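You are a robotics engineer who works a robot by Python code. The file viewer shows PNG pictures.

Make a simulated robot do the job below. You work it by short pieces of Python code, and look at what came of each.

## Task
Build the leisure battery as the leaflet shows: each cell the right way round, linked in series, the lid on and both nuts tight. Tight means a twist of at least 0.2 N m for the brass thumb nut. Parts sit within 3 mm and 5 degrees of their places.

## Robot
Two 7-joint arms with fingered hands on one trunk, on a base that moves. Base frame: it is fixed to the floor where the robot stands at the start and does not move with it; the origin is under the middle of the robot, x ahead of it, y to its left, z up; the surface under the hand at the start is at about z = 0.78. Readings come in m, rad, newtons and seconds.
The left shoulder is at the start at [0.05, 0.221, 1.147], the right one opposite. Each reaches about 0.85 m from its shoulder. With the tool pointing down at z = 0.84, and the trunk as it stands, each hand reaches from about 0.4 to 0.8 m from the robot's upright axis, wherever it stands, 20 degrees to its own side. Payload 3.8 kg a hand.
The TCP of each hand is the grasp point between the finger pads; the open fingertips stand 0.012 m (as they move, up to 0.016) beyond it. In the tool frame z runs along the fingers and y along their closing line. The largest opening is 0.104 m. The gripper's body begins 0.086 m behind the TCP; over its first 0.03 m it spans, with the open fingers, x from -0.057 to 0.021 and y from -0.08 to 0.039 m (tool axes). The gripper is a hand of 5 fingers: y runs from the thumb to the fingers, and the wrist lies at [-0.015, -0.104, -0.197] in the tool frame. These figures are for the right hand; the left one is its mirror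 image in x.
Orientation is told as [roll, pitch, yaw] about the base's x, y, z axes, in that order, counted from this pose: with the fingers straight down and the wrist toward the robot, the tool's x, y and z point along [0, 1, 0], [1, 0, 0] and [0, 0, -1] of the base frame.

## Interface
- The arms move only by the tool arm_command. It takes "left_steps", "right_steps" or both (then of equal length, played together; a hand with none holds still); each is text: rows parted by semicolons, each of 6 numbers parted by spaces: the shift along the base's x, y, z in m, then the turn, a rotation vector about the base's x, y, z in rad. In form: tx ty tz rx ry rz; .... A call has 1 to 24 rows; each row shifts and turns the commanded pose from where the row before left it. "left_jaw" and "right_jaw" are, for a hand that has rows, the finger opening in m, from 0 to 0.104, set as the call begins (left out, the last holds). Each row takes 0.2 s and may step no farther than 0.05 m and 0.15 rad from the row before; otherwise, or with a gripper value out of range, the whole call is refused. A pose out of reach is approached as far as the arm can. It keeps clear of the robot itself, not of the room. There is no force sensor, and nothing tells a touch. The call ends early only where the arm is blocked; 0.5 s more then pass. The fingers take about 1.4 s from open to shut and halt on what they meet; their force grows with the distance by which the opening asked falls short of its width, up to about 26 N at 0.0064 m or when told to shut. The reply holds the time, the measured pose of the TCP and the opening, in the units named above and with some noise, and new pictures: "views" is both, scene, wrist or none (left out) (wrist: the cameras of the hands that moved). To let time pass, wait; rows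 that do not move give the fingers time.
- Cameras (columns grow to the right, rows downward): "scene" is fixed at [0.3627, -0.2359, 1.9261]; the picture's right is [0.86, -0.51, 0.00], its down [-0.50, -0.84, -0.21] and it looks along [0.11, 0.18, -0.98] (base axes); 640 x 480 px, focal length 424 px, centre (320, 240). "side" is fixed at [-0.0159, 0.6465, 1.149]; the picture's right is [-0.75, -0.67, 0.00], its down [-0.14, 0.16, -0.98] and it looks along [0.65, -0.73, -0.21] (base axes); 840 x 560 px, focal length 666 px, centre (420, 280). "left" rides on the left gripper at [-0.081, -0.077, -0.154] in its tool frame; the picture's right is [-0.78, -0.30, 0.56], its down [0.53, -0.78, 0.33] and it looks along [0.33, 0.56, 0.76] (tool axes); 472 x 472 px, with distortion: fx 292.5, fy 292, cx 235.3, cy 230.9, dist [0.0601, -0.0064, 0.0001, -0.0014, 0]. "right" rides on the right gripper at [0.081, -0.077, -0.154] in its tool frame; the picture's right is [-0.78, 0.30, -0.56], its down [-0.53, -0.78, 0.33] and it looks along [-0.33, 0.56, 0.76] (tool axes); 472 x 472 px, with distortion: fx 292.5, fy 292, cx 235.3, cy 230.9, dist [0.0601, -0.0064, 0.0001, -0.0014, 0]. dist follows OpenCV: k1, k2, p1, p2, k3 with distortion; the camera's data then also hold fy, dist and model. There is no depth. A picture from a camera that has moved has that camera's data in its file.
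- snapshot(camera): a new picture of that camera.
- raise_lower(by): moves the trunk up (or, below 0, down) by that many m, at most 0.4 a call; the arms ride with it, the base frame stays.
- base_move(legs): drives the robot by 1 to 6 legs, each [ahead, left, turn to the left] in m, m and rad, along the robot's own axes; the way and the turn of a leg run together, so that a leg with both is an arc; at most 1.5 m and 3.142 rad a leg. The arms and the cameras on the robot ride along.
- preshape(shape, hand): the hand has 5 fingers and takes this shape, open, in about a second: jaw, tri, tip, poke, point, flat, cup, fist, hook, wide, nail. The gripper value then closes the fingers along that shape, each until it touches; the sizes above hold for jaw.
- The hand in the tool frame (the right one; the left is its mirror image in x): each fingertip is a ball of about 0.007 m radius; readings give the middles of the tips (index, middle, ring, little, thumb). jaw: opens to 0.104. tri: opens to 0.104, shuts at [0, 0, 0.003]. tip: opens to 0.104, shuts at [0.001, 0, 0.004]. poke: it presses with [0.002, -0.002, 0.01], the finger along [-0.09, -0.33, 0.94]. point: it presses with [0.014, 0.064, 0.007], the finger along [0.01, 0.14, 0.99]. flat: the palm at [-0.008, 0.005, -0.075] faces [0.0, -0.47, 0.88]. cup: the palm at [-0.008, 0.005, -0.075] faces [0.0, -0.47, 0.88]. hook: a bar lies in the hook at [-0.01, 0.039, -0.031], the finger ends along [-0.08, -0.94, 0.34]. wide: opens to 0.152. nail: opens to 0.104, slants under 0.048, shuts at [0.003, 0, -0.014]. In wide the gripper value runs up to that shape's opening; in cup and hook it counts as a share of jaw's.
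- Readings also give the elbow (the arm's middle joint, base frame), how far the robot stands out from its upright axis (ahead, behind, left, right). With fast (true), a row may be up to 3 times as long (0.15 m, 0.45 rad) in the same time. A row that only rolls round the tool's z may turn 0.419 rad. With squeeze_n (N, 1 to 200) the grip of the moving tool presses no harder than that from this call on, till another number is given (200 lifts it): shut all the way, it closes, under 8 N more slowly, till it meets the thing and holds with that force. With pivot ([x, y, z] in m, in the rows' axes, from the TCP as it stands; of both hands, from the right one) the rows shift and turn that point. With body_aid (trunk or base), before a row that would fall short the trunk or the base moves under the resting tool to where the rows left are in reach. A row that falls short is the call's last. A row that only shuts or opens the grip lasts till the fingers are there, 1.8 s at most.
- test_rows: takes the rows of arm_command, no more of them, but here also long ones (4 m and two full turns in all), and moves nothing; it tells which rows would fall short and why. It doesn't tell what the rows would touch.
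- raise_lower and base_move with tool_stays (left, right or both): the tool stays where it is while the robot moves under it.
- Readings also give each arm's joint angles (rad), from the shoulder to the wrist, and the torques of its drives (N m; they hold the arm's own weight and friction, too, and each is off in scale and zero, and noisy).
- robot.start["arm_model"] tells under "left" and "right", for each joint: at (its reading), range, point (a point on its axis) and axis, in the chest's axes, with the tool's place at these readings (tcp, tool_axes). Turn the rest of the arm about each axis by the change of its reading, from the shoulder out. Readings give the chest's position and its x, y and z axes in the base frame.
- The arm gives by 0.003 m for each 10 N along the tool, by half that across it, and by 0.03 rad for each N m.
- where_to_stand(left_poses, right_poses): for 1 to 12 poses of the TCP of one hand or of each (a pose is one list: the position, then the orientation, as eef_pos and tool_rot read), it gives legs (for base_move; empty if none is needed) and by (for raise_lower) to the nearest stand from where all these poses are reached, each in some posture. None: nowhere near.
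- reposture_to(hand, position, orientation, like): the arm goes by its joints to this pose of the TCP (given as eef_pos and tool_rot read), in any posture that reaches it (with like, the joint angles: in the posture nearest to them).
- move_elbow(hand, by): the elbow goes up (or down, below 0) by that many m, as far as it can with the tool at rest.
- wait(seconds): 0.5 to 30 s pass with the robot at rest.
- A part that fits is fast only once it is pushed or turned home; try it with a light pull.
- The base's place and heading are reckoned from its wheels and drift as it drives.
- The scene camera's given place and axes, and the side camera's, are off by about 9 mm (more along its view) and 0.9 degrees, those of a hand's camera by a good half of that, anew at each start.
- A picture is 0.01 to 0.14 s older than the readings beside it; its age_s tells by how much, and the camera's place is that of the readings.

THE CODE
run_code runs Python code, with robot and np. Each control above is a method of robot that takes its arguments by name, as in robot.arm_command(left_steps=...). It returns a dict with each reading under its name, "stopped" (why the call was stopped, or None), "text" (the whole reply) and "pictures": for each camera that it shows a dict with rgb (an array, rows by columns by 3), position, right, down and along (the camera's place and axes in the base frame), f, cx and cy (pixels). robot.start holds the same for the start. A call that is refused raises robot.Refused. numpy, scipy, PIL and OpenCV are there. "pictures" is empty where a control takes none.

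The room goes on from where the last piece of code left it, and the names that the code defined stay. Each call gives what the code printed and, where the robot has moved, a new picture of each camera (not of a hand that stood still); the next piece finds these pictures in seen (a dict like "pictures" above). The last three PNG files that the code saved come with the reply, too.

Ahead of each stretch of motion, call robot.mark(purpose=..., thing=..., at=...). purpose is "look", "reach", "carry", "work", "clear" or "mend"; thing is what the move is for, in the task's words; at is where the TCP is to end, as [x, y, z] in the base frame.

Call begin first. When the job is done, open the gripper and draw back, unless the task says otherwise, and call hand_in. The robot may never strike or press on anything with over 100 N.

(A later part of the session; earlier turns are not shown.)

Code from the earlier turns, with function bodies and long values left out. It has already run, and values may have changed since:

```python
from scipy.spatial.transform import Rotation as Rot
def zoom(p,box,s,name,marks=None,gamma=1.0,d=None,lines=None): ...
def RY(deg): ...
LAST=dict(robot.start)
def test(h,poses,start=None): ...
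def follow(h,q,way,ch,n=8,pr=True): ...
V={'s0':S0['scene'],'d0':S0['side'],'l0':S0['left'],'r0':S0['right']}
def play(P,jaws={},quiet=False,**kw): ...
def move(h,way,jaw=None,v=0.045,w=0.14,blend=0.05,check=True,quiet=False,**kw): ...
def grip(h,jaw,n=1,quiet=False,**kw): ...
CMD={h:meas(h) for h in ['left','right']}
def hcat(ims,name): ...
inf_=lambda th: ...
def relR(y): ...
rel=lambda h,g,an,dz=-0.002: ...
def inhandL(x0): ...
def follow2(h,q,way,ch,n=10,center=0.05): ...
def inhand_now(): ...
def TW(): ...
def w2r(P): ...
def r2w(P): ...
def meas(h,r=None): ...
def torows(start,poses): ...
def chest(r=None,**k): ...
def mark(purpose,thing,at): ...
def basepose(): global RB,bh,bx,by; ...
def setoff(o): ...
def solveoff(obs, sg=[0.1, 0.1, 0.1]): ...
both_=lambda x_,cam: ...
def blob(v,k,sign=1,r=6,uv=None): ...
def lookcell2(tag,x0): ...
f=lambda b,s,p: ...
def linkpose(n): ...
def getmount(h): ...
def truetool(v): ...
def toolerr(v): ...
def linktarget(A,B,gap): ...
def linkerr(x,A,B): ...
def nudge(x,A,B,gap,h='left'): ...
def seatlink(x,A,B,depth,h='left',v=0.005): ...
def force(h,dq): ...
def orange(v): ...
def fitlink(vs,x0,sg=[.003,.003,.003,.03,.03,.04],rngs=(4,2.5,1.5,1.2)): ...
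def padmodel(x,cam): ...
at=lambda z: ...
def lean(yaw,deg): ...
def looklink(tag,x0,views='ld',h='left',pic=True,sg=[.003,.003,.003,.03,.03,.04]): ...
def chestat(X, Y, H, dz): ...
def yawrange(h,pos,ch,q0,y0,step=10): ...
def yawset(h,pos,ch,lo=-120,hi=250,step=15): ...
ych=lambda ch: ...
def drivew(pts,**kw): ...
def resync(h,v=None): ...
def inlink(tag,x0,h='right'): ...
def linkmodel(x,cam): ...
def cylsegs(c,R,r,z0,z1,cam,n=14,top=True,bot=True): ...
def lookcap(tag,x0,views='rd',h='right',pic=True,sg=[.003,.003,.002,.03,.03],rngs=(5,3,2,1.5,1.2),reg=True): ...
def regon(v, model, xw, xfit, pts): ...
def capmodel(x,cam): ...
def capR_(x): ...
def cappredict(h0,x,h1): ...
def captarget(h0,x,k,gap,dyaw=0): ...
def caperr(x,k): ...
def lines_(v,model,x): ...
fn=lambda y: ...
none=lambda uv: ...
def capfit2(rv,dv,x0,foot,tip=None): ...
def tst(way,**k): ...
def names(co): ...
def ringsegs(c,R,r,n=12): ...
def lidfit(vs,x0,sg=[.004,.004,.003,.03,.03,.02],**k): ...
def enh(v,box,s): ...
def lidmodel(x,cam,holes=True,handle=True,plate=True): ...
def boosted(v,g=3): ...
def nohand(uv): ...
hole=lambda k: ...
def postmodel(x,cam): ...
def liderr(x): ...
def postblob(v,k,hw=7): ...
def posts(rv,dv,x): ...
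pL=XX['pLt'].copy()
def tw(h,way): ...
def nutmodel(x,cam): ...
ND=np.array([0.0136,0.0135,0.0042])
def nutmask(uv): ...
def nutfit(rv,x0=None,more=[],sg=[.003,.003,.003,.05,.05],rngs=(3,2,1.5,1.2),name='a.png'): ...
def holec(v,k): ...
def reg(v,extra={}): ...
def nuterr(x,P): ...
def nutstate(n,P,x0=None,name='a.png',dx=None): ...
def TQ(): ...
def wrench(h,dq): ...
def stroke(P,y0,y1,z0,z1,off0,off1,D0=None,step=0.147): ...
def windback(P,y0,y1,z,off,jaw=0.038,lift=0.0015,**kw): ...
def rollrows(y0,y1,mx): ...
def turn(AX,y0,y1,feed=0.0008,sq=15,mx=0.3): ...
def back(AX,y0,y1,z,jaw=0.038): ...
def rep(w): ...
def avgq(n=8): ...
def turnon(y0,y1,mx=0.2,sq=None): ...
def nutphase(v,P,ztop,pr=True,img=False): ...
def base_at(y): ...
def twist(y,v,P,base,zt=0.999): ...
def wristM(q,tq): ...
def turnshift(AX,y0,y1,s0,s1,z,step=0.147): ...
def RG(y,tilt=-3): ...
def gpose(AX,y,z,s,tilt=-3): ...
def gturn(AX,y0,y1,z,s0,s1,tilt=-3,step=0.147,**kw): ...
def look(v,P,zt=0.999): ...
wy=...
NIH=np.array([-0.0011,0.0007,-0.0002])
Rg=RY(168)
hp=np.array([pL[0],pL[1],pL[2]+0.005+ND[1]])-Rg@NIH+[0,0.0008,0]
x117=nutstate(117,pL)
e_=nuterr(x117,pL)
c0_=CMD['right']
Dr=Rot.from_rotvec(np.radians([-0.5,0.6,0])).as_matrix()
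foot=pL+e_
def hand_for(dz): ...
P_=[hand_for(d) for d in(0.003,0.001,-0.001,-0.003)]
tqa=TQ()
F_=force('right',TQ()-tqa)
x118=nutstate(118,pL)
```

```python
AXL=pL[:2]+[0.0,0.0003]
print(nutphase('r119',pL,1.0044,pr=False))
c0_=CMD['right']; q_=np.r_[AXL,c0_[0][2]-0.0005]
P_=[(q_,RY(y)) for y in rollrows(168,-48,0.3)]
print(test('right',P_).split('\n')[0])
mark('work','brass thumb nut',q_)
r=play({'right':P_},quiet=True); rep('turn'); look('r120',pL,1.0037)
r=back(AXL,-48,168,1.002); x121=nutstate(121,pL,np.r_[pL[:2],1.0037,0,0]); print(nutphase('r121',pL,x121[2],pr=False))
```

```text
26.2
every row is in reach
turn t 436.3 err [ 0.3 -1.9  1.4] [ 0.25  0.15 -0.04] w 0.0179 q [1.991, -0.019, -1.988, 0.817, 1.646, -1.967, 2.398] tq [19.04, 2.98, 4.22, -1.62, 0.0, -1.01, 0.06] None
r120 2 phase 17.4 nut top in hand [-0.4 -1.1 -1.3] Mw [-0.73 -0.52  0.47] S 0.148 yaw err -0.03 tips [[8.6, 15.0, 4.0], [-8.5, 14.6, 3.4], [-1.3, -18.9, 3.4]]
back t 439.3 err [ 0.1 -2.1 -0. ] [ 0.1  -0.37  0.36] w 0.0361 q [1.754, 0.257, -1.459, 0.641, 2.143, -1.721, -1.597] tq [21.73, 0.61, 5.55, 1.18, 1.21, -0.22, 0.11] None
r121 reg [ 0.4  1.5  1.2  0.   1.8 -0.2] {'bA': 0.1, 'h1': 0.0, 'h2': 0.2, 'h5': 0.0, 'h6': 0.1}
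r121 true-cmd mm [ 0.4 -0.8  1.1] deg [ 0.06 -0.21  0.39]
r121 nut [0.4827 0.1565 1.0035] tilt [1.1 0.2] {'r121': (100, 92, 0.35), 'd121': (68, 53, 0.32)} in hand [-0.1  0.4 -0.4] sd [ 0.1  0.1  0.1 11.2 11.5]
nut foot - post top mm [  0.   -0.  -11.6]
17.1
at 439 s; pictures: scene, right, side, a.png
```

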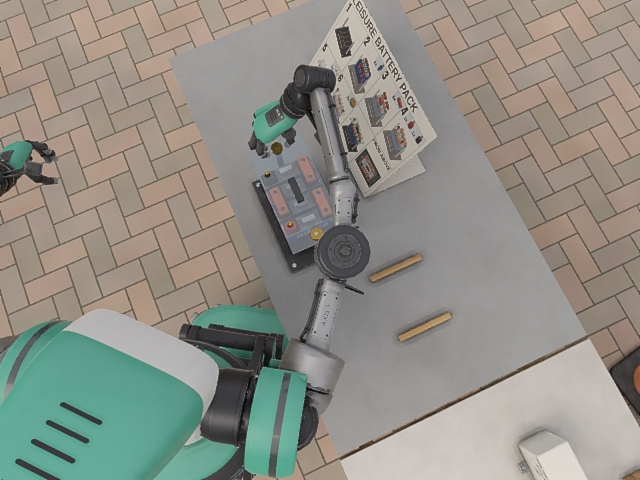

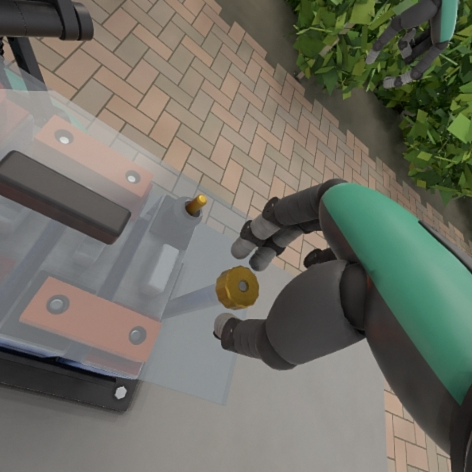

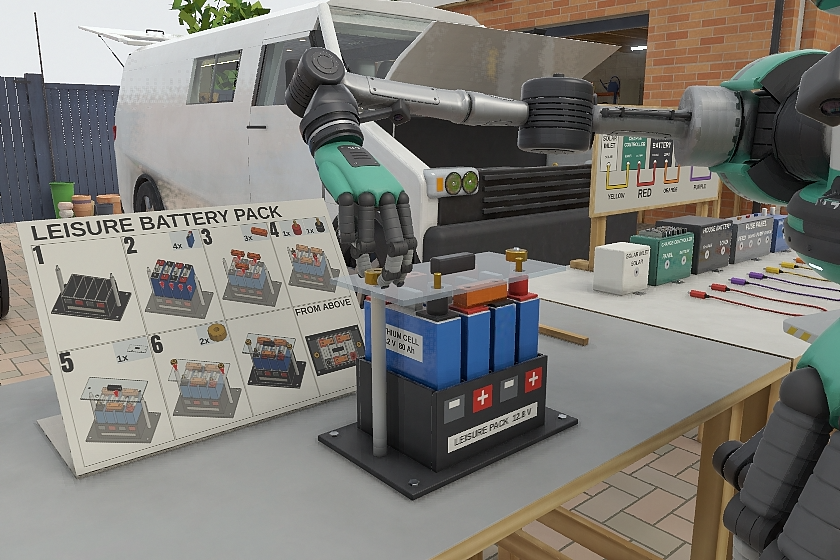

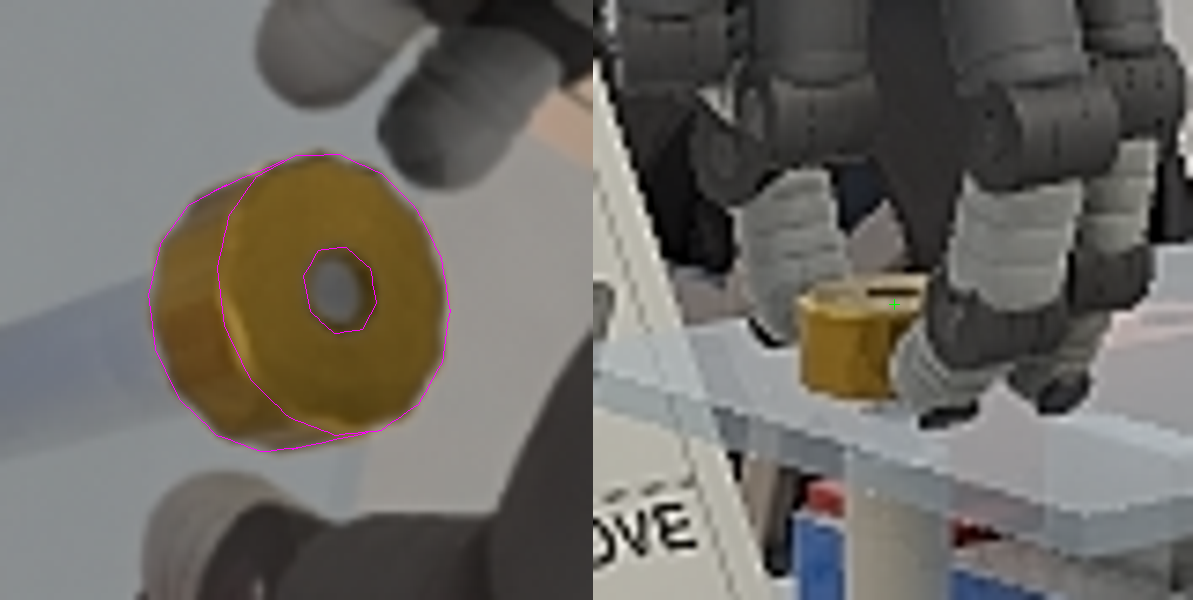

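```python
def calstroke(AX,s,v,zt):
    c=CMD['right']; z=c[0][2]-0.0005; q=np.r_[AX,z]
    ys=[160,143,126,118,110,102,94]; sh=[0,0,0,0.25,0.5,0.8,1]
    P_=[c]+[(q+RY(y)@[s*t,0,0],RY(y)) for y,t in zip(ys,sh)]
    mark('work','brass thumb nut',q)
    r=play({'right':P_},{'right':0.0},quiet=True,squeeze_n=200); rep('cal'); look(v,pL,zt)
    P_=[(q+RY(y)@[s*t,0,0],RY(y)) for y,t in((86,0.5),(78,0))]+[(q,RY(y)) for y in list(np.linspace(78,-41,8)[1:])+[-48]]
    r=play({'right':P_},{'right':0.0},quiet=True); rep('turn')
PH=[26.2,17.1]; zt=x121[2]
for s_,n_ in((-0.004,122),(0.004,124)):
    calstroke(AXL,s_,'r%d'%n_,zt-0.0003); zt-=0.00075
    r=back(AXL,-48,168,zt-0.0015); xq=nutstate(n_+1,pL,np.r_[pL[:2],zt,0,0]); PH.append(nutphase('r%d'%(n_+1),pL,xq[2],pr=False)); print(PH)
```

```text
cal t 441.8 err [-4.3 -2.  -0.3] [-0.07  0.17  0.11] w 0.0155 q [1.937, 0.728, -1.745, 1.562, 1.709, -0.906, 0.063] tq [20.11, 2.84, 10.41, -2.55, -1.24, 0.89, 0.06] None
r122 3 phase 4.9 nut top in hand [ 0.9  1.1 -1.3] Mw [-0.99 -1.21  0.99] S 0.275 yaw err 0.18 tips [[9.3, 16.1, 3.8], [-9.8, 15.0, 2.3], [0.6, -17.0, 3.6]]
turn t 444.3 err [-0.5 -3.  -0.7] [0.17 0.15 0.13] w 0.0139 q [1.963, -0.007, -1.93, 0.824, 1.587, -1.988, 2.402] tq [22.56, 4.12, 4.75, -3.25, -1.96, -0.86, 0.27] None
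back t 448.0 err [-0.6 -3.1 -0.2] [0.12 0.03 0.25] w 0.0384 q [1.744, 0.255, -1.442, 0.641, 2.131, -1.724, -1.592] tq [22.01, 0.21, 5.58, 0.9, 1.22, -0.22, 0.16] None
r123 reg [-0.2  0.3  2.  -0.8  0.  -0. ] {'bA': 0.1, 'h1': 0.1, 'h2': 0.2, 'h5': 0.1, 'h6': 0.1}
r123 true-cmd mm [-0.5 -0.7  1.6] deg [-0.13  0.07  0.23]
r123 nut [0.4828 0.1565 1.0026] tilt [1.1 0. ] {'r123': (112, 90, 0.32), 'd123': (68, 53, 0.28)} in hand [-0.3 -0.6  0.2] sd [0.1 0.1 0.1 9.2 9.5]
nut foot - post top mm [  0.2   0.  -12.5]
[26.2, 17.1, 12.7]
cal t 450.9 err [ 1.9 -1.4  0. ] [ 0.06 -0.05 -0.06] w 0.015 q [1.93, 0.73, -1.728, 1.581, 1.681, -0.915, 0.089] tq [18.03, -0.33, 9.97, 1.18, 1.27, 0.15, 0.26] None
r124 3 phase 4.1 nut top in hand [-2.4  0.2 -0.2] Mw [-0.02  1.28 -0.64] S 0.024 yaw err 0.13 tips [[7.6, 13.8, 3.5], [-10.3, 15.0, 4.3], [-1.9, -18.5, 3.0]]
turn t 453.2 err [ 0.1 -2.4  0.2] [0.21 0.11 0.01] w 0.0147 q [1.927, 0.003, -1.861, 0.822, 1.511, -2.016, 2.405] tq [20.03, 1.8, 5.32, -1.25, 0.06, -1.44, 0.09] None
back t 457.0 err [ 0.  -2.5  0.6] [ 0.05 -0.3   0.08] w 0.038 q [1.737, 0.257, -1.421, 0.644, 2.107, -1.726, -1.587] tq [21.82, 0.62, 5.89, 1.32, 1.19, -0.15, 0.12] None
r125 reg [ 1.9  2.   0.5  1.2  0.1 -1.3] {'bA': 0.0, 'h1': 0.1, 'h2': 0.2, 'h5': 0.0, 'h6': 0.1}
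r125 true-cmd mm [ 0.7 -1.1  1.7] deg [-0.06 -0.2   0.1 ]
r125 nut [0.4828 0.1566 1.0018] tilt [0.1 1.2] {'r125': (103, 91, 0.3), 'd125': (70, 50, 0.2)} in hand [-0.6  0.7  0.4] sd [ 0.1  0.1  0.1  8.1 12.5]
nut foot - post top mm [ -0.2  -0.1 -13.4]
[26.2, 17.1, 12.7, 6.9]
at 457 s; pictures: scene, side, a.png
```

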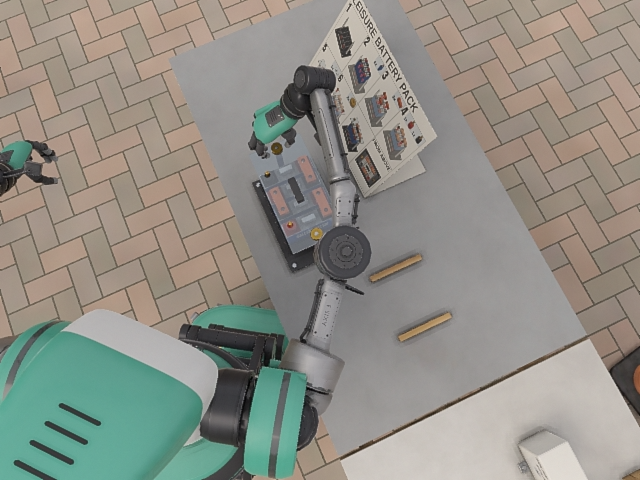

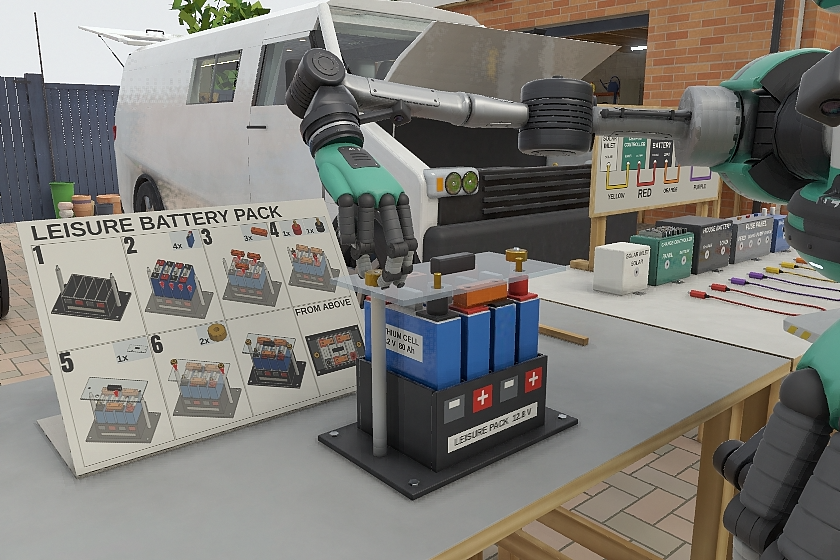

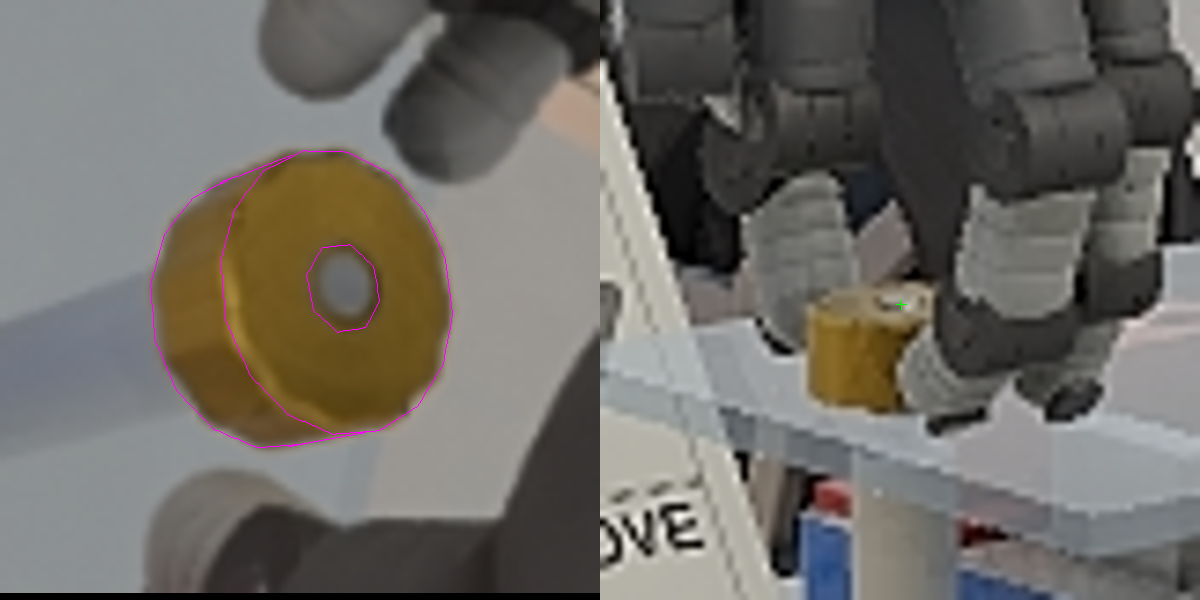

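```python
def tw_est():
    M_,r_,Ai=wristM(LAST['right_joint angles'],LAST['right_joint torques']); r_=r_+[0,0,0.004]; rh=r_/np.linalg.norm(r_); return M_@rh/rh[2]-0.135+0.10*M_[1]
zt=xq[2]
for n_ in (126,128):
    r=turn(AXL,168,-48,feed=0.0005,sq=18); zt-=0.0009; look('r%d'%n_,pL,zt); print('twist %.2f'%tw_est())
    if LAST['right_fingertips'][4][0]<-0.0035: print('thumb dragged'); break
    r=back(AXL,-48,168,max(zt-0.0017,0.9985)); xq=nutstate(n_+1,pL,np.r_[pL[:2],zt,0,0]); zt=xq[2]; PH.append(nutphase('r%d'%(n_+1),pL,zt,pr=False)); print(PH)
```

```text
turn t 461.1 err [-0.  -1.6  0.2] [ 0.42  0.3  -0.04] w 0.0169 q [1.946, 0.005, -1.881, 0.833, 1.541, -2.007, 2.412] tq [20.05, 2.1, 4.73, -1.62, -0.72, -0.71, 0.17] None
r126 2 phase 10.2 nut top in hand [ 0.1 -0.3  0.2] Mw [-1.01  0.15  0.1 ] S 0.102 yaw err 0.08 tips [[9.2, 13.8, 3.8], [-8.9, 15.4, 2.7], [0.2, -18.2, 3.0]]
twist -0.02
back t 464.9 err [-1.1 -2.   0.5] [ 0.3  -0.24  0.08] w 0.0378 q [1.758, 0.271, -1.48, 0.667, 2.166, -1.703, -1.587] tq [21.44, 1.12, 5.62, 1.08, 1.22, -0.06, 0.16] None
r127 reg [0.3 1.4 1.1 0.8 1.4 0.4] {'bA': 0.0, 'h1': 0.0, 'h2': 0.2, 'h5': 0.1, 'h6': 0.1}
r127 true-cmd mm [-0.9 -0.5  2. ] deg [ 0.14 -0.    0.03]
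r127 nut [0.4828 0.1563 1.0014] tilt [0.4 0.1] {'r127': (115, 93, 0.34), 'd127': (65, 43, 0.29)} in hand [ 0.1 -1.2 -0.2] sd [0.1 0.1 0.1 8.3 9.6]
nut foot - post top mm [  0.2  -0.4 -13.8]
[26.2, 17.1, 12.7, 6.9, 8.7]
turn t 469.2 err [-0.7 -1.2 -0.4] [ 0.17  0.23 -0.1 ] w 0.0174 q [1.951, -0.007, -1.916, 0.819, 1.573, -1.991, 2.407] tq [21.58, 3.09, 5.15, -1.79, -0.61, -0.84, 0.13] None
r128 2 phase 8.5 nut top in hand [ 0.3  0.  -0.5] Mw [-1.03 -0.01  0.17] S 0.086 yaw err -0.10 tips [[8.8, 14.7, 4.7], [-9.0, 15.0, 3.3], [-0.2, -18.0, 2.5]]
twist -0.05
back t 473.7 err [-1.2 -0.7 -0.4] [ 0.04 -0.36 -0.27] w 0.0372 q [1.768, 0.274, -1.491, 0.677, 2.173, -1.698, -1.576] tq [20.93, 0.69, 6.24, 0.68, 1.26, -0.09, 0.16] None
r129 reg [ 1.1  1.  -0.  -0.3  0.4  0.5] {'bA': 0.1, 'h1': 0.1, 'h2': 0.2, 'h5': 0.0, 'h6': 0.1}
r129 true-cmd mm [-0.7 -0.3  1.6] deg [-0.05 -0.33 -0.22]
r129 nut [0.4827 0.1563 1.0007] tilt [0.8 0.3] {'r129': (113, 93, 0.25), 'd129': (63, 50, 0.22)} in hand [ 0.2 -0.9 -0.4] sd [0.1 0.1 0.1 8.7 9. ]
nut foot - post top mm [  0.   -0.2 -14.5]
[26.2, 17.1, 12.7, 6.9, 8.7, 8.0]
at 474 s; pictures: scene, side, a.png
```

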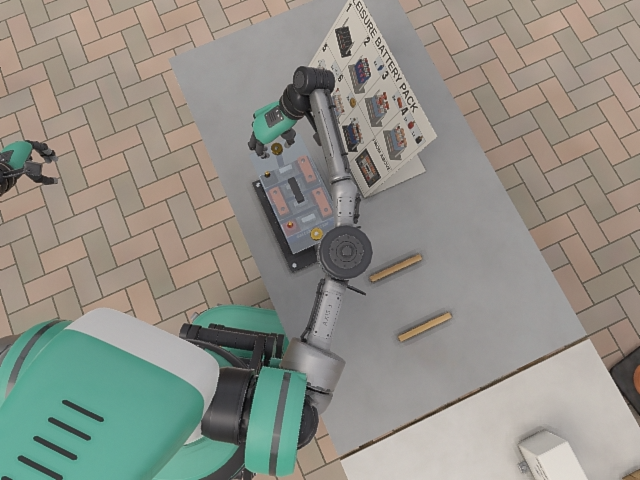

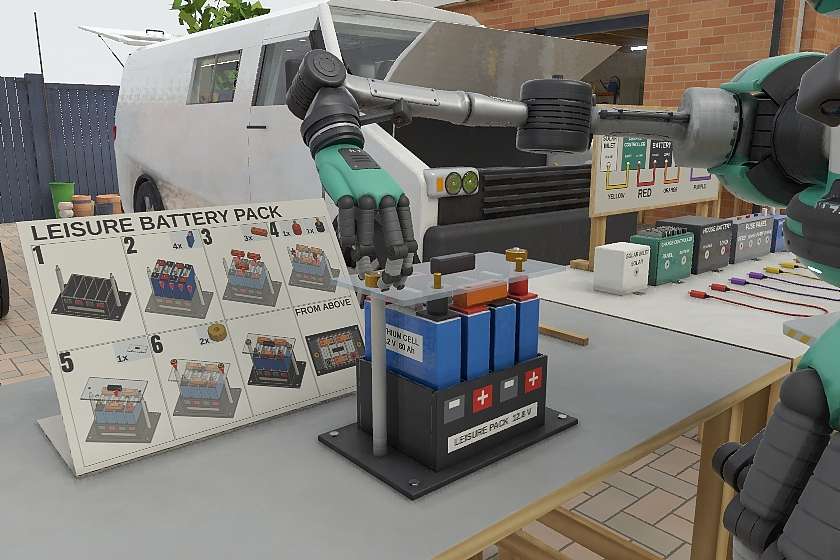

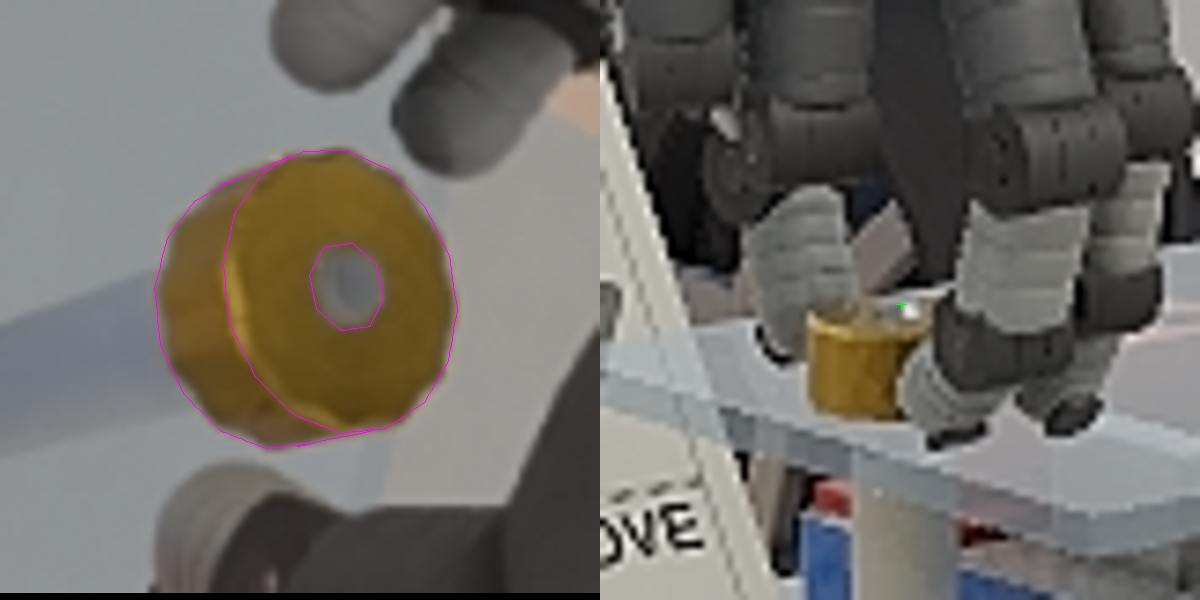

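```python
r=turn(AXL,168,-48,feed=0.0003,sq=18); zt-=0.00075; look('r130',pL,zt); print('twist %.2f'%tw_est())
assert LAST['right_fingertips'][4][0]>-0.0035
r=back(AXL,-48,168,0.9985); xq=nutstate(131,pL,np.r_[pL[:2],zt,0,0]); zt=xq[2]; PH.append(nutphase('r131',pL,zt,pr=False)); print(PH)
r=turn(AXL,168,30,feed=0.0,sq=200); look('r132',pL,0.9994); print('twist %.2f'%tw_est())
hcat([zoom(V[v],(205,250,275,330),7,None) for v in('r130','r132')],'b.png')
```

```text
turn t 478.5 err [-1.1 -2.1 -0.4] [0.3  0.27 0.3 ] w 0.0175 q [1.932, 0.002, -1.89, 0.827, 1.541, -1.993, 2.407] tq [22.42, 3.34, 5.31, -2.14, -0.79, -1.32, 0.16] None
r130 2 phase 8.1 nut top in hand [ 0.3 -0.4 -1.2] Mw [-1.51 -0.14  0.31] S 0.118 yaw err 0.27 tips [[9.3, 15.2, 4.0], [-9.7, 14.6, 3.6], [0.7, -17.9, 3.5]]
twist -0.03
back t 482.3 err [-0.8 -2.4 -0.1] [ 0.3   0.05 -0.1 ] w 0.0373 q [1.752, 0.269, -1.464, 0.661, 2.154, -1.709, -1.587] tq [22.05, 0.41, 5.67, 0.72, 1.21, -0.23, 0.16] None
r131 reg [ 1.4  1.1  1.4  0.6 -0.4 -1.9] {'bA': 0.0, 'h1': 0.1, 'h2': 0.3, 'h5': 0.0, 'h6': 0.2}
r131 true-cmd mm [ 0.2 -0.7  1.5] deg [ 0.16  0.14 -0.02]
r131 nut [0.4826 0.1563 0.9999] tilt [ 1.3 -0.1] {'r131': (101, 80, 0.29), 'd131': (68, 59, 0.24)} in hand [0.  0.2 0. ] sd [ 0.1  0.1  0.1 10.7 10.9]
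nut foot - post top mm [  0.   -0.1 -15.2]
[26.2, 17.1, 12.7, 6.9, 8.7, 8.0, 8.0]
turn t 485.8 err [-1.1 -2.4 -0. ] [-0.09  0.28 -0.41] w 0.0162 q [2.059, 0.503, -1.876, 1.637, 1.223, -1.367, 1.538] tq [19.12, 1.52, 9.45, -2.31, -1.36, -0.01, 0.19] None
r132 4 phase 22.8 nut top in hand [0.6 0.3 0.1] Mw [-1.43  0.07  0.19] S 0.112 yaw err -0.29 tips [[7.3, 16.8, 4.1], [-9.9, 15.3, 3.8], [1.1, -16.9, 2.9]]
twist -0.01
at 486 s; pictures: scene, right, side, a.png, b.png
```

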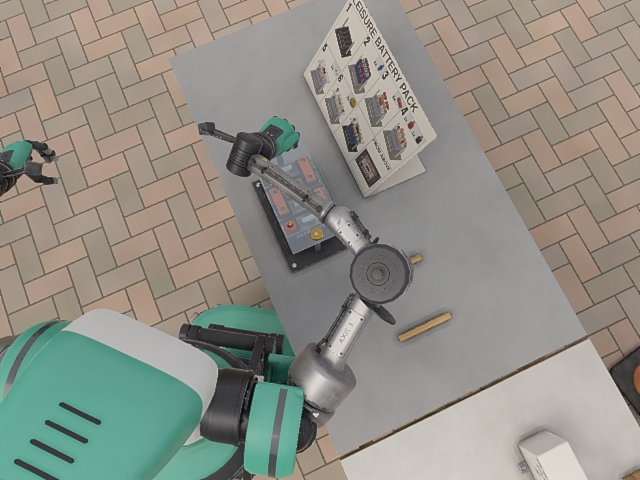

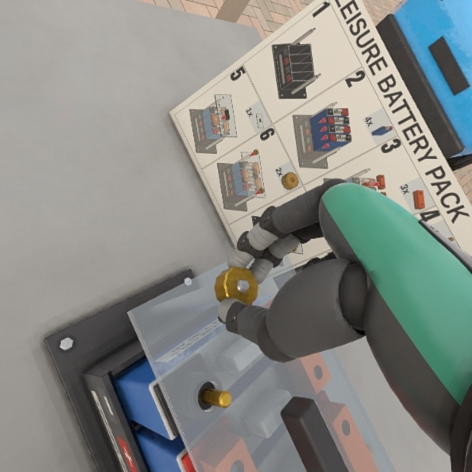

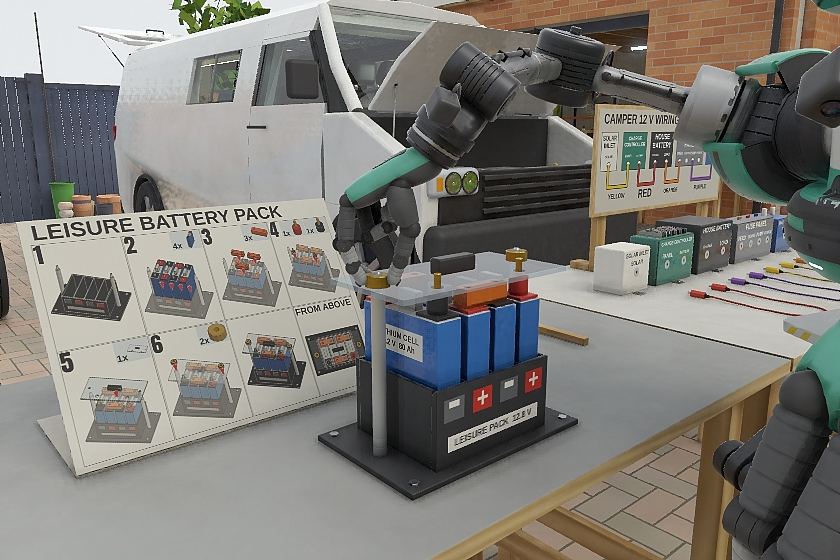

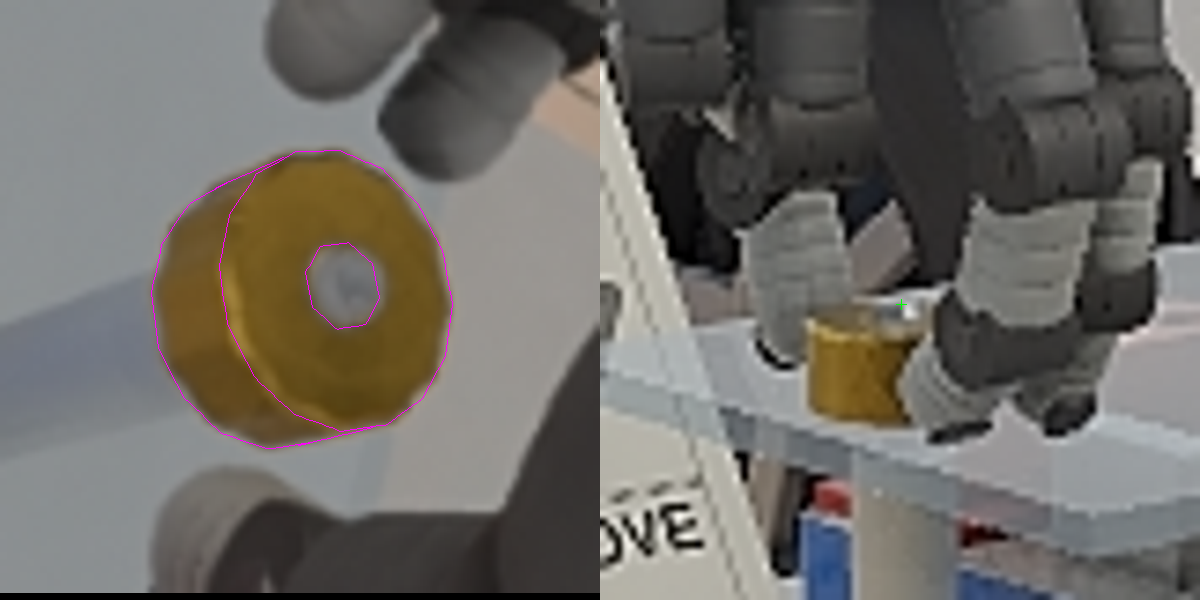

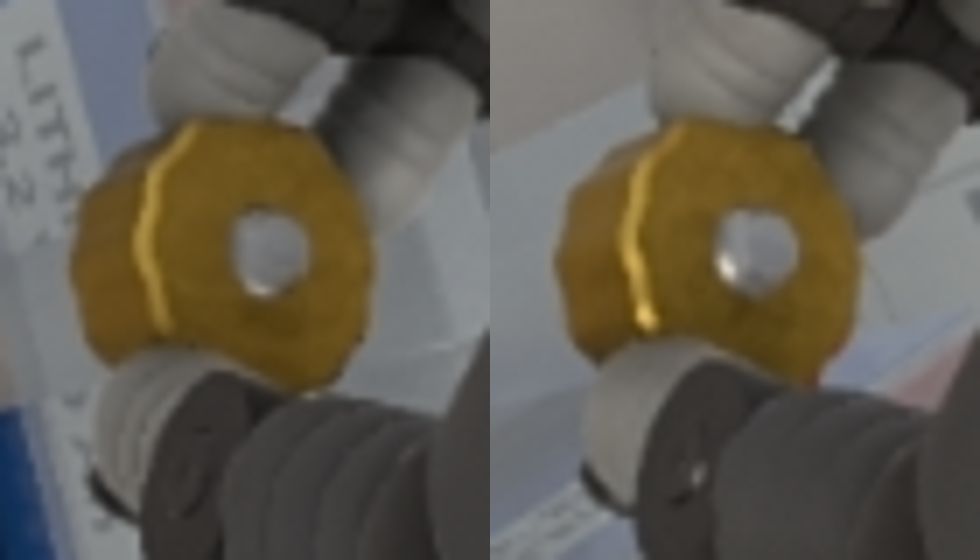

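```python
ycur=30; n_=133
for y in (12,-6,-22,-36,-48):
    r=turnon(ycur,y,mx=0.16); ycur=y; look('r%d'%n_,pL,0.9991); print('   twist %.2f'%tw_est()); n_+=1
    if LAST['right_fingertips'][4][0]<-0.0035: print('thumb dragged'); break
```

```text
turn t 486.6 err [-1.4 -2.4 -0. ] [-0.02  0.11 -0.34] w 0.0161 q [2.047, 0.391, -1.881, 1.531, 1.264, -1.543, 1.794] tq [19.03, 1.35, 8.99, -2.08, -0.93, -0.54, 0.08] None
[[0.0092, 0.015, 0.0043], [-0.0095, 0.0159, 0.0041]] [-0.0008, -0.0173, 0.0023]
r133 5 phase 7.9 nut top in hand [0.4 1.  0.4] Mw [-1.03 -0.21  0.26] S 0.069 yaw err -0.21 tips [[9.2, 15.0, 4.3], [-9.5, 15.9, 4.1], [-0.8, -17.3, 2.3]]
   twist -0.08
turn t 487.5 err [-1.2 -2.3 -0. ] [ 0.2   0.21 -0.33] w 0.0164 q [2.037, 0.276, -1.89, 1.375, 1.349, -1.698, 2.012] tq [19.5, 2.43, 7.76, -2.29, -0.86, -1.14, 0.12] None
[[0.0096, 0.0147, 0.0039], [-0.0095, 0.0159, 0.0041]] [0.0001, -0.0181, 0.003]
r134 6 phase 22.2 nut top in hand [0.6 0.6 0.6] Mw [-1.26 -0.46  0.5 ] S 0.159 yaw err -0.14 tips [[9.6, 14.7, 3.9], [-9.5, 15.9, 4.1], [0.1, -18.1, 3.0]]
   twist -0.02
turn t 488.4 err [-1.4 -1.6 -0. ] [ 0.18  0.3  -0.09] w 0.0158 q [1.995, 0.176, -1.871, 1.196, 1.407, -1.834, 2.176] tq [19.8, 2.18, 6.66, -1.5, -0.75, -0.96, 0.09] None
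[[0.0087, 0.0157, 0.0037], [-0.0091, 0.0159, 0.0041]] [0.0002, -0.0168, 0.003]
r135 4 phase 5.9 nut top in hand [0.2 0.8 0.6] Mw [-1.16 -0.23  0.29] S 0.078 yaw err -0.19 tips [[8.7, 15.7, 3.7], [-9.1, 15.9, 4.1], [0.2, -16.8, 3.0]]
   twist -0.08
turn t 489.2 err [-0.8 -1.4 -0.5] [ 0.18  0.15 -0.07] w 0.0157 q [1.957, 0.08, -1.874, 1.004, 1.471, -1.929, 2.307] tq [20.45, 2.27, 6.03, -1.8, -0.28, -1.34, 0.13] None
[[0.0088, 0.0148, 0.0033], [-0.0091, 0.0159, 0.0041]] [-0.0007, -0.0166, 0.0032]
r136 2 phase 23.8 nut top in hand [ 0.4  1.  -0.2] Mw [-1.09 -0.58  0.6 ] S 0.213 yaw err 0.03 tips [[8.8, 14.8, 3.3], [-9.1, 15.9, 4.1], [-0.7, -16.6, 3.2]]
   twist 0.02
turn t 490.0 err [-0.6 -0.6 -0.6] [-0.12  0.05 -0.1 ] w 0.0156 q [1.915, -0.005, -1.857, 0.806, 1.503, -2.014, 2.4] tq [20.44, 1.84, 5.43, -1.38, 0.03, -1.47, 0.16] None
[[0.0096, 0.0153, 0.0046], [-0.0096, 0.0157, 0.0048]] [-0.0015, -0.0174, 0.0028]
r137 2 phase 16.5 nut top in hand [-0.5  0.3  0.3] Mw [-1.01 -0.76  0.77] S 0.304 yaw err 0.08 tips [[9.6, 15.3, 4.6], [-9.6, 15.7, 4.8], [-1.5, -17.4, 2.8]]
   twist 0.09
at 490 s; pictures: scene, right, side
```

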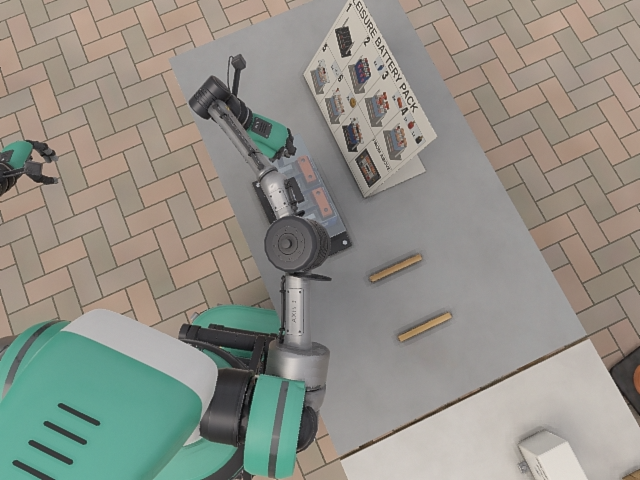

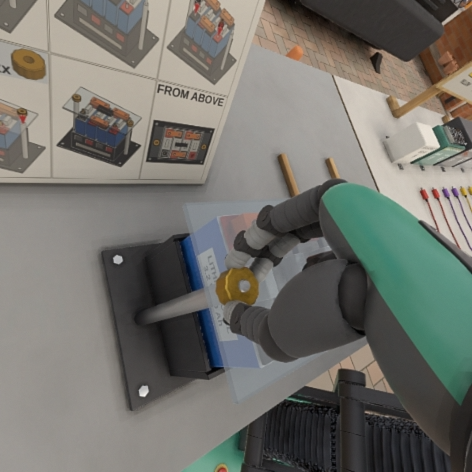

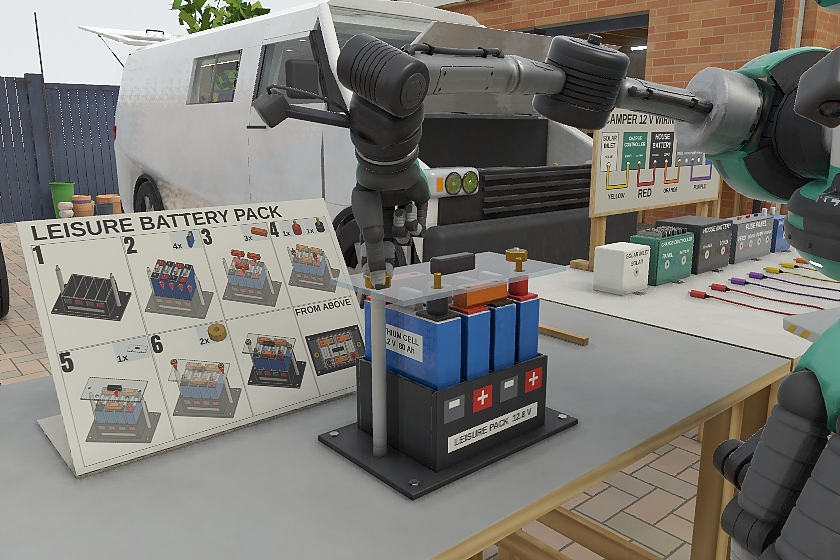

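```python
sx=[0.0012,0]; ZG=0.9977
q_=np.r_[AXL,0.9995]
mark('reach','brass thumb nut',np.r_[AXL,ZG])
ys=[-40]+list(np.linspace(-40,124,8)[1:])
P_=[(q_,RY(-48))]+[(q_,RY(y)) for y in ys]+[gpose(AXL,132,0.9987,[0.0006,0],-1.5),gpose(AXL,140,ZG,sx)]
print(test('right',P_).split('\n')[0])
r=play({'right':P_},{'right':0.038},quiet=True); rep('back'); look('r138',pL)
r=grip('right',0.0,1,quiet=True,squeeze_n=200); rep('close'); look('r139',pL); print('   twist %.2f'%tw_est())
r=gturn(AXL,140,112,ZG,sx,sx); look('r140',pL); print('   twist %.2f'%tw_est())
hcat([zoom(V[v],(205,250,275,330),7,None) for v in('r139','r140')],'a.png')
```

```text
every row is in reach
back t 493.1 err [ 0.3 -2.3  0.7] [-0.25 -0.12 -0.34] w 0.0387 q [1.676, 0.559, -1.382, 1.131, 2.059, -1.337, -1.028] tq [17.71, 0.05, 7.7, 1.02, 0.88, 0.33, 0.09] None
r138 3 phase 15.6 nut top in hand [-2.5  1.2  1.5] Mw [-0.93  0.19 -0.03] S 0.011 yaw err -0.29 tips [[8.6, 26.7, 3.9], [-7.6, 26.1, 3.5], [-0.1, -26.8, 3.0]]
close t 494.8 err [-0.7 -2.9  1.1] [-0.25 -0.12 -0.34] w 0.0182 q [1.674, 0.559, -1.382, 1.133, 2.059, -1.335, -1.028] tq [18.79, 0.77, 8.48, 1.04, 1.16, 0.23, 0.09] None
r139 3 phase 15.2 nut top in hand [-2.8  0.8  0.6] Mw [-1.12  0.38 -0.17] S -0.043 yaw err -0.26 tips [[8.4, 13.5, 4.7], [-9.0, 17.2, 4.1], [0.0, -16.6, 2.6]]
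   twist -0.16
turn t 496.1 err [-2.6 -4.   0.6] [-0.17 -0.25  0.61] w 0.0167 q [1.731, 0.726, -1.492, 1.47, 1.836, -1.018, -0.41] tq [18.42, 2.42, 9.67, -1.41, -0.91, 1.6, 0.14] None
r140 2 phase 15.3 nut top in hand [-5.4  1.5  0.2] Mw [-1.01 -1.27  1.13] S 0.416 yaw err 0.64 tips [[8.8, 11.0, 2.1], [-9.8, 17.9, 4.1], [-7.0, -17.3, 2.1]]
   twist 0.14
at 496 s; pictures: scene, right, side, a.png
```

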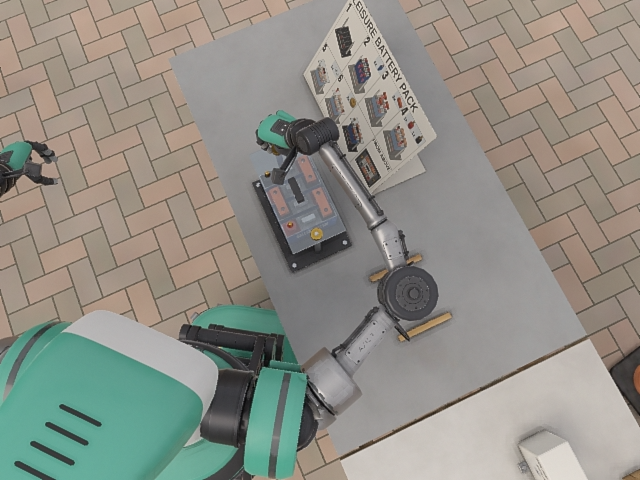

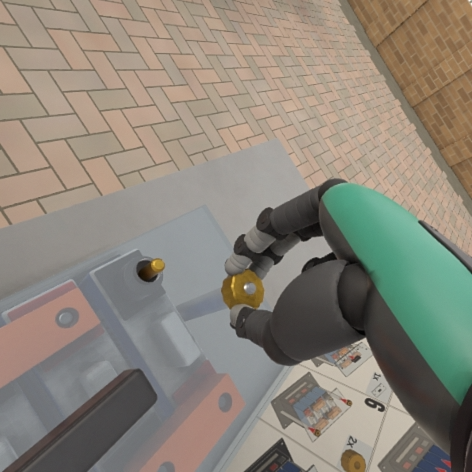

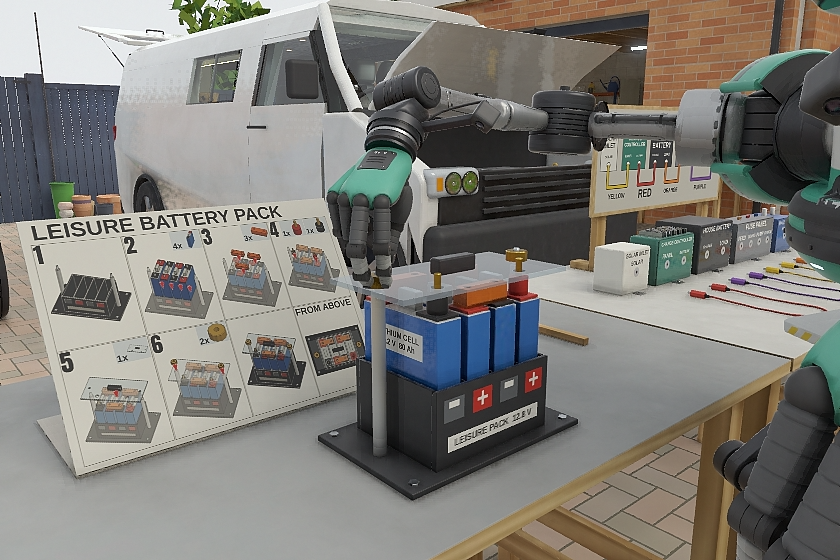

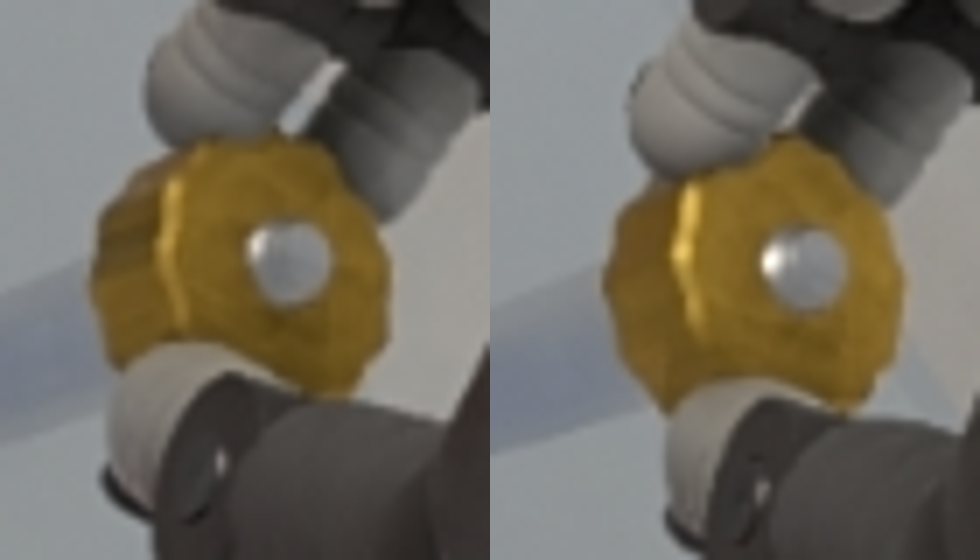

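```python
sx=[-0.0006,0]; ZG=0.9984
mark('reach','brass thumb nut',np.r_[AXL,ZG])
P_=[gpose(AXL,112,0.9985,[0.001,0],-3)]*2+[gpose(AXL,y,ZG,sx,t) for y,t in((119,-2.2),(126,-1.5),(133,-0.7),(140,0))]
r=play({'right':P_},{'right':0.038},quiet=True); rep('back'); look('r141',pL)
r=grip('right',0.0,1,quiet=True); rep('close'); look('r142',pL); print('   twist %.2f'%tw_est())
r=gturn(AXL,140,115,ZG,sx,sx,tilt=0); look('r143',pL); print('   twist %.2f'%tw_est())
hcat([zoom(V[v],(205,250,275,330),7,None) for v in('r142','r143')],'a.png')
```

```text
back t 498.6 err [-1.  -1.4 -0.2] [-0.1  -0.21 -0.06] w 0.038 q [1.688, 0.525, -1.386, 1.105, 2.014, -1.367, -1.012] tq [20.17, 0.58, 8.1, 0.94, 0.96, 0.34, 0.15] None
r141 3 phase 15.9 nut top in hand [0.4 0.1 0.2] Mw [-0.99  0.26 -0.01] S 0.051 yaw err -0.01 tips [[8.5, 26.2, 3.8], [-9.1, 26.3, 3.8], [0.3, -27.1, 2.7]]
close t 499.9 err [-1.2 -1.1 -0.2] [-0.1  -0.21 -0.17] w 0.0203 q [1.688, 0.525, -1.386, 1.107, 2.014, -1.363, -1.009] tq [19.61, 2.04, 8.4, 1.16, 0.97, 0.25, 0.1] None
r142 3 phase 15.0 nut top in hand [ 0.5 -0.6  0.3] Mw [-0.95  0.3  -0.1 ] S -0.021 yaw err -0.16 tips [[8.8, 15.1, 3.1], [-8.8, 14.3, 4.4], [0.5, -18.3, 3.4]]
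   twist -0.12
turn t 501.0 err [-2.8 -3.4 -1.6] [-0.11 -0.3   0.42] w 0.0169 q [1.754, 0.679, -1.497, 1.401, 1.859, -1.089, -0.468] tq [20.07, 3.34, 10.84, -0.98, -0.26, 1.01, 0.16] None
r143 2 phase 12.7 nut top in hand [-1.4  0.  -0.1] Mw [-0.73 -0.54  0.6 ] S 0.277 yaw err 0.32 tips [[8.9, 13.9, 3.9], [-8.7, 15.9, 4.1], [-5.5, -16.9, 2.3]]
   twist 0.08
at 501 s; pictures: scene, right, side, a.png
```

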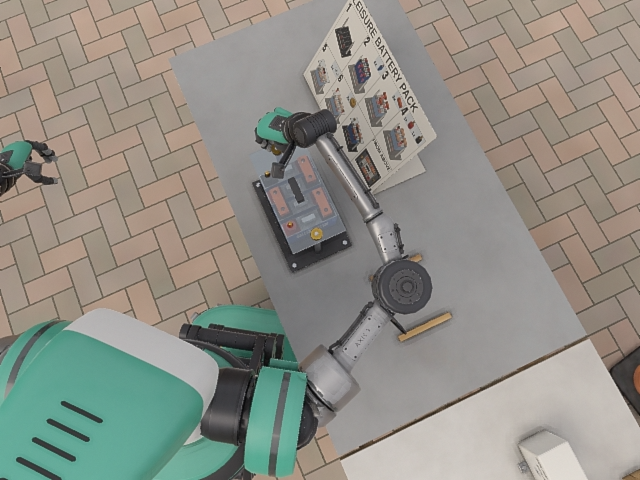

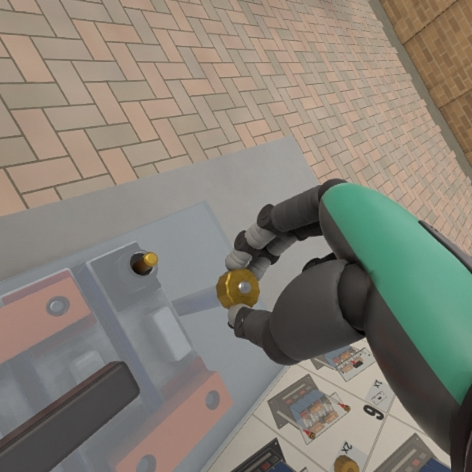

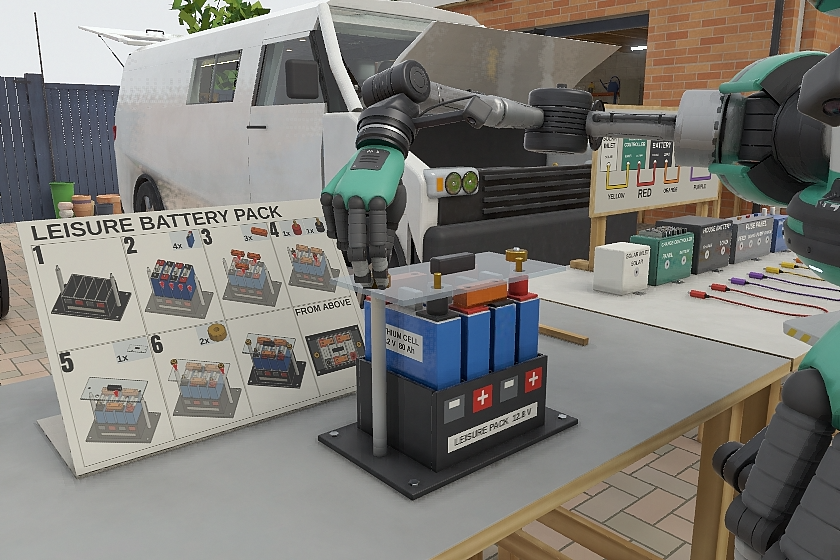

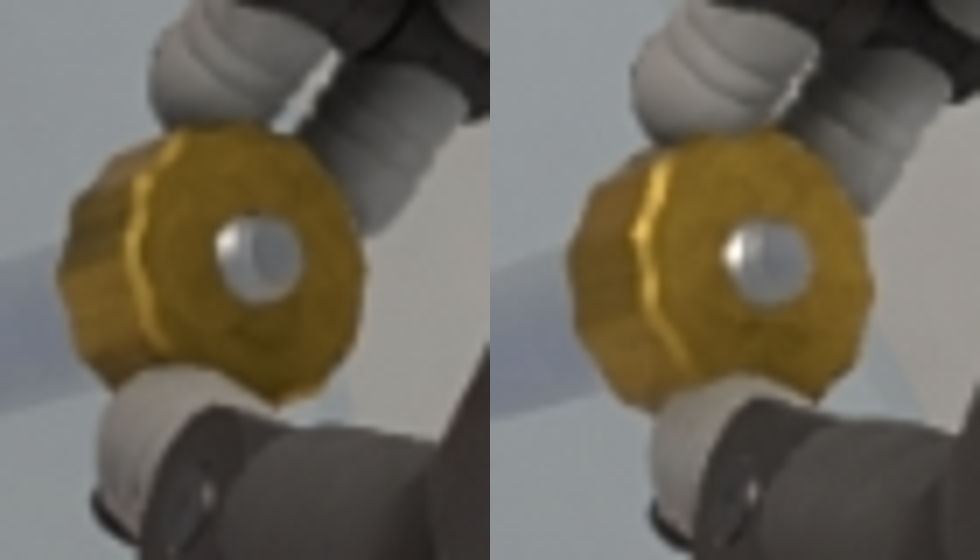

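```python
r=gturn(AXL,115,100,ZG,sx,sx,tilt=0); look('r144',pL); print('   twist %.2f'%tw_est())
hcat([zoom(V[v],(205,250,275,330),7,None) for v in('r143','r144')],'a.png')
```

```text
turn t 501.9 err [ 0.8 -1.7 -1.1] [-0.02  0.11  0.18] w 0.0168 q [1.794, 0.723, -1.566, 1.518, 1.688, -0.993, -0.091] tq [18.92, 0.65, 10.71, 0.97, 1.0, 0.38, 0.26] None
r144 2 phase 1.7 nut top in hand [ 2.1  0.4 -0.1] Mw [-0.47  0.94 -0.39] S 0.066 yaw err 0.16 tips [[8.5, 16.2, 4.0], [-10.0, 12.9, 2.9], [-3.4, -16.7, 2.7]]
   twist 0.03
at 502 s; pictures: scene, right, side, a.png
```

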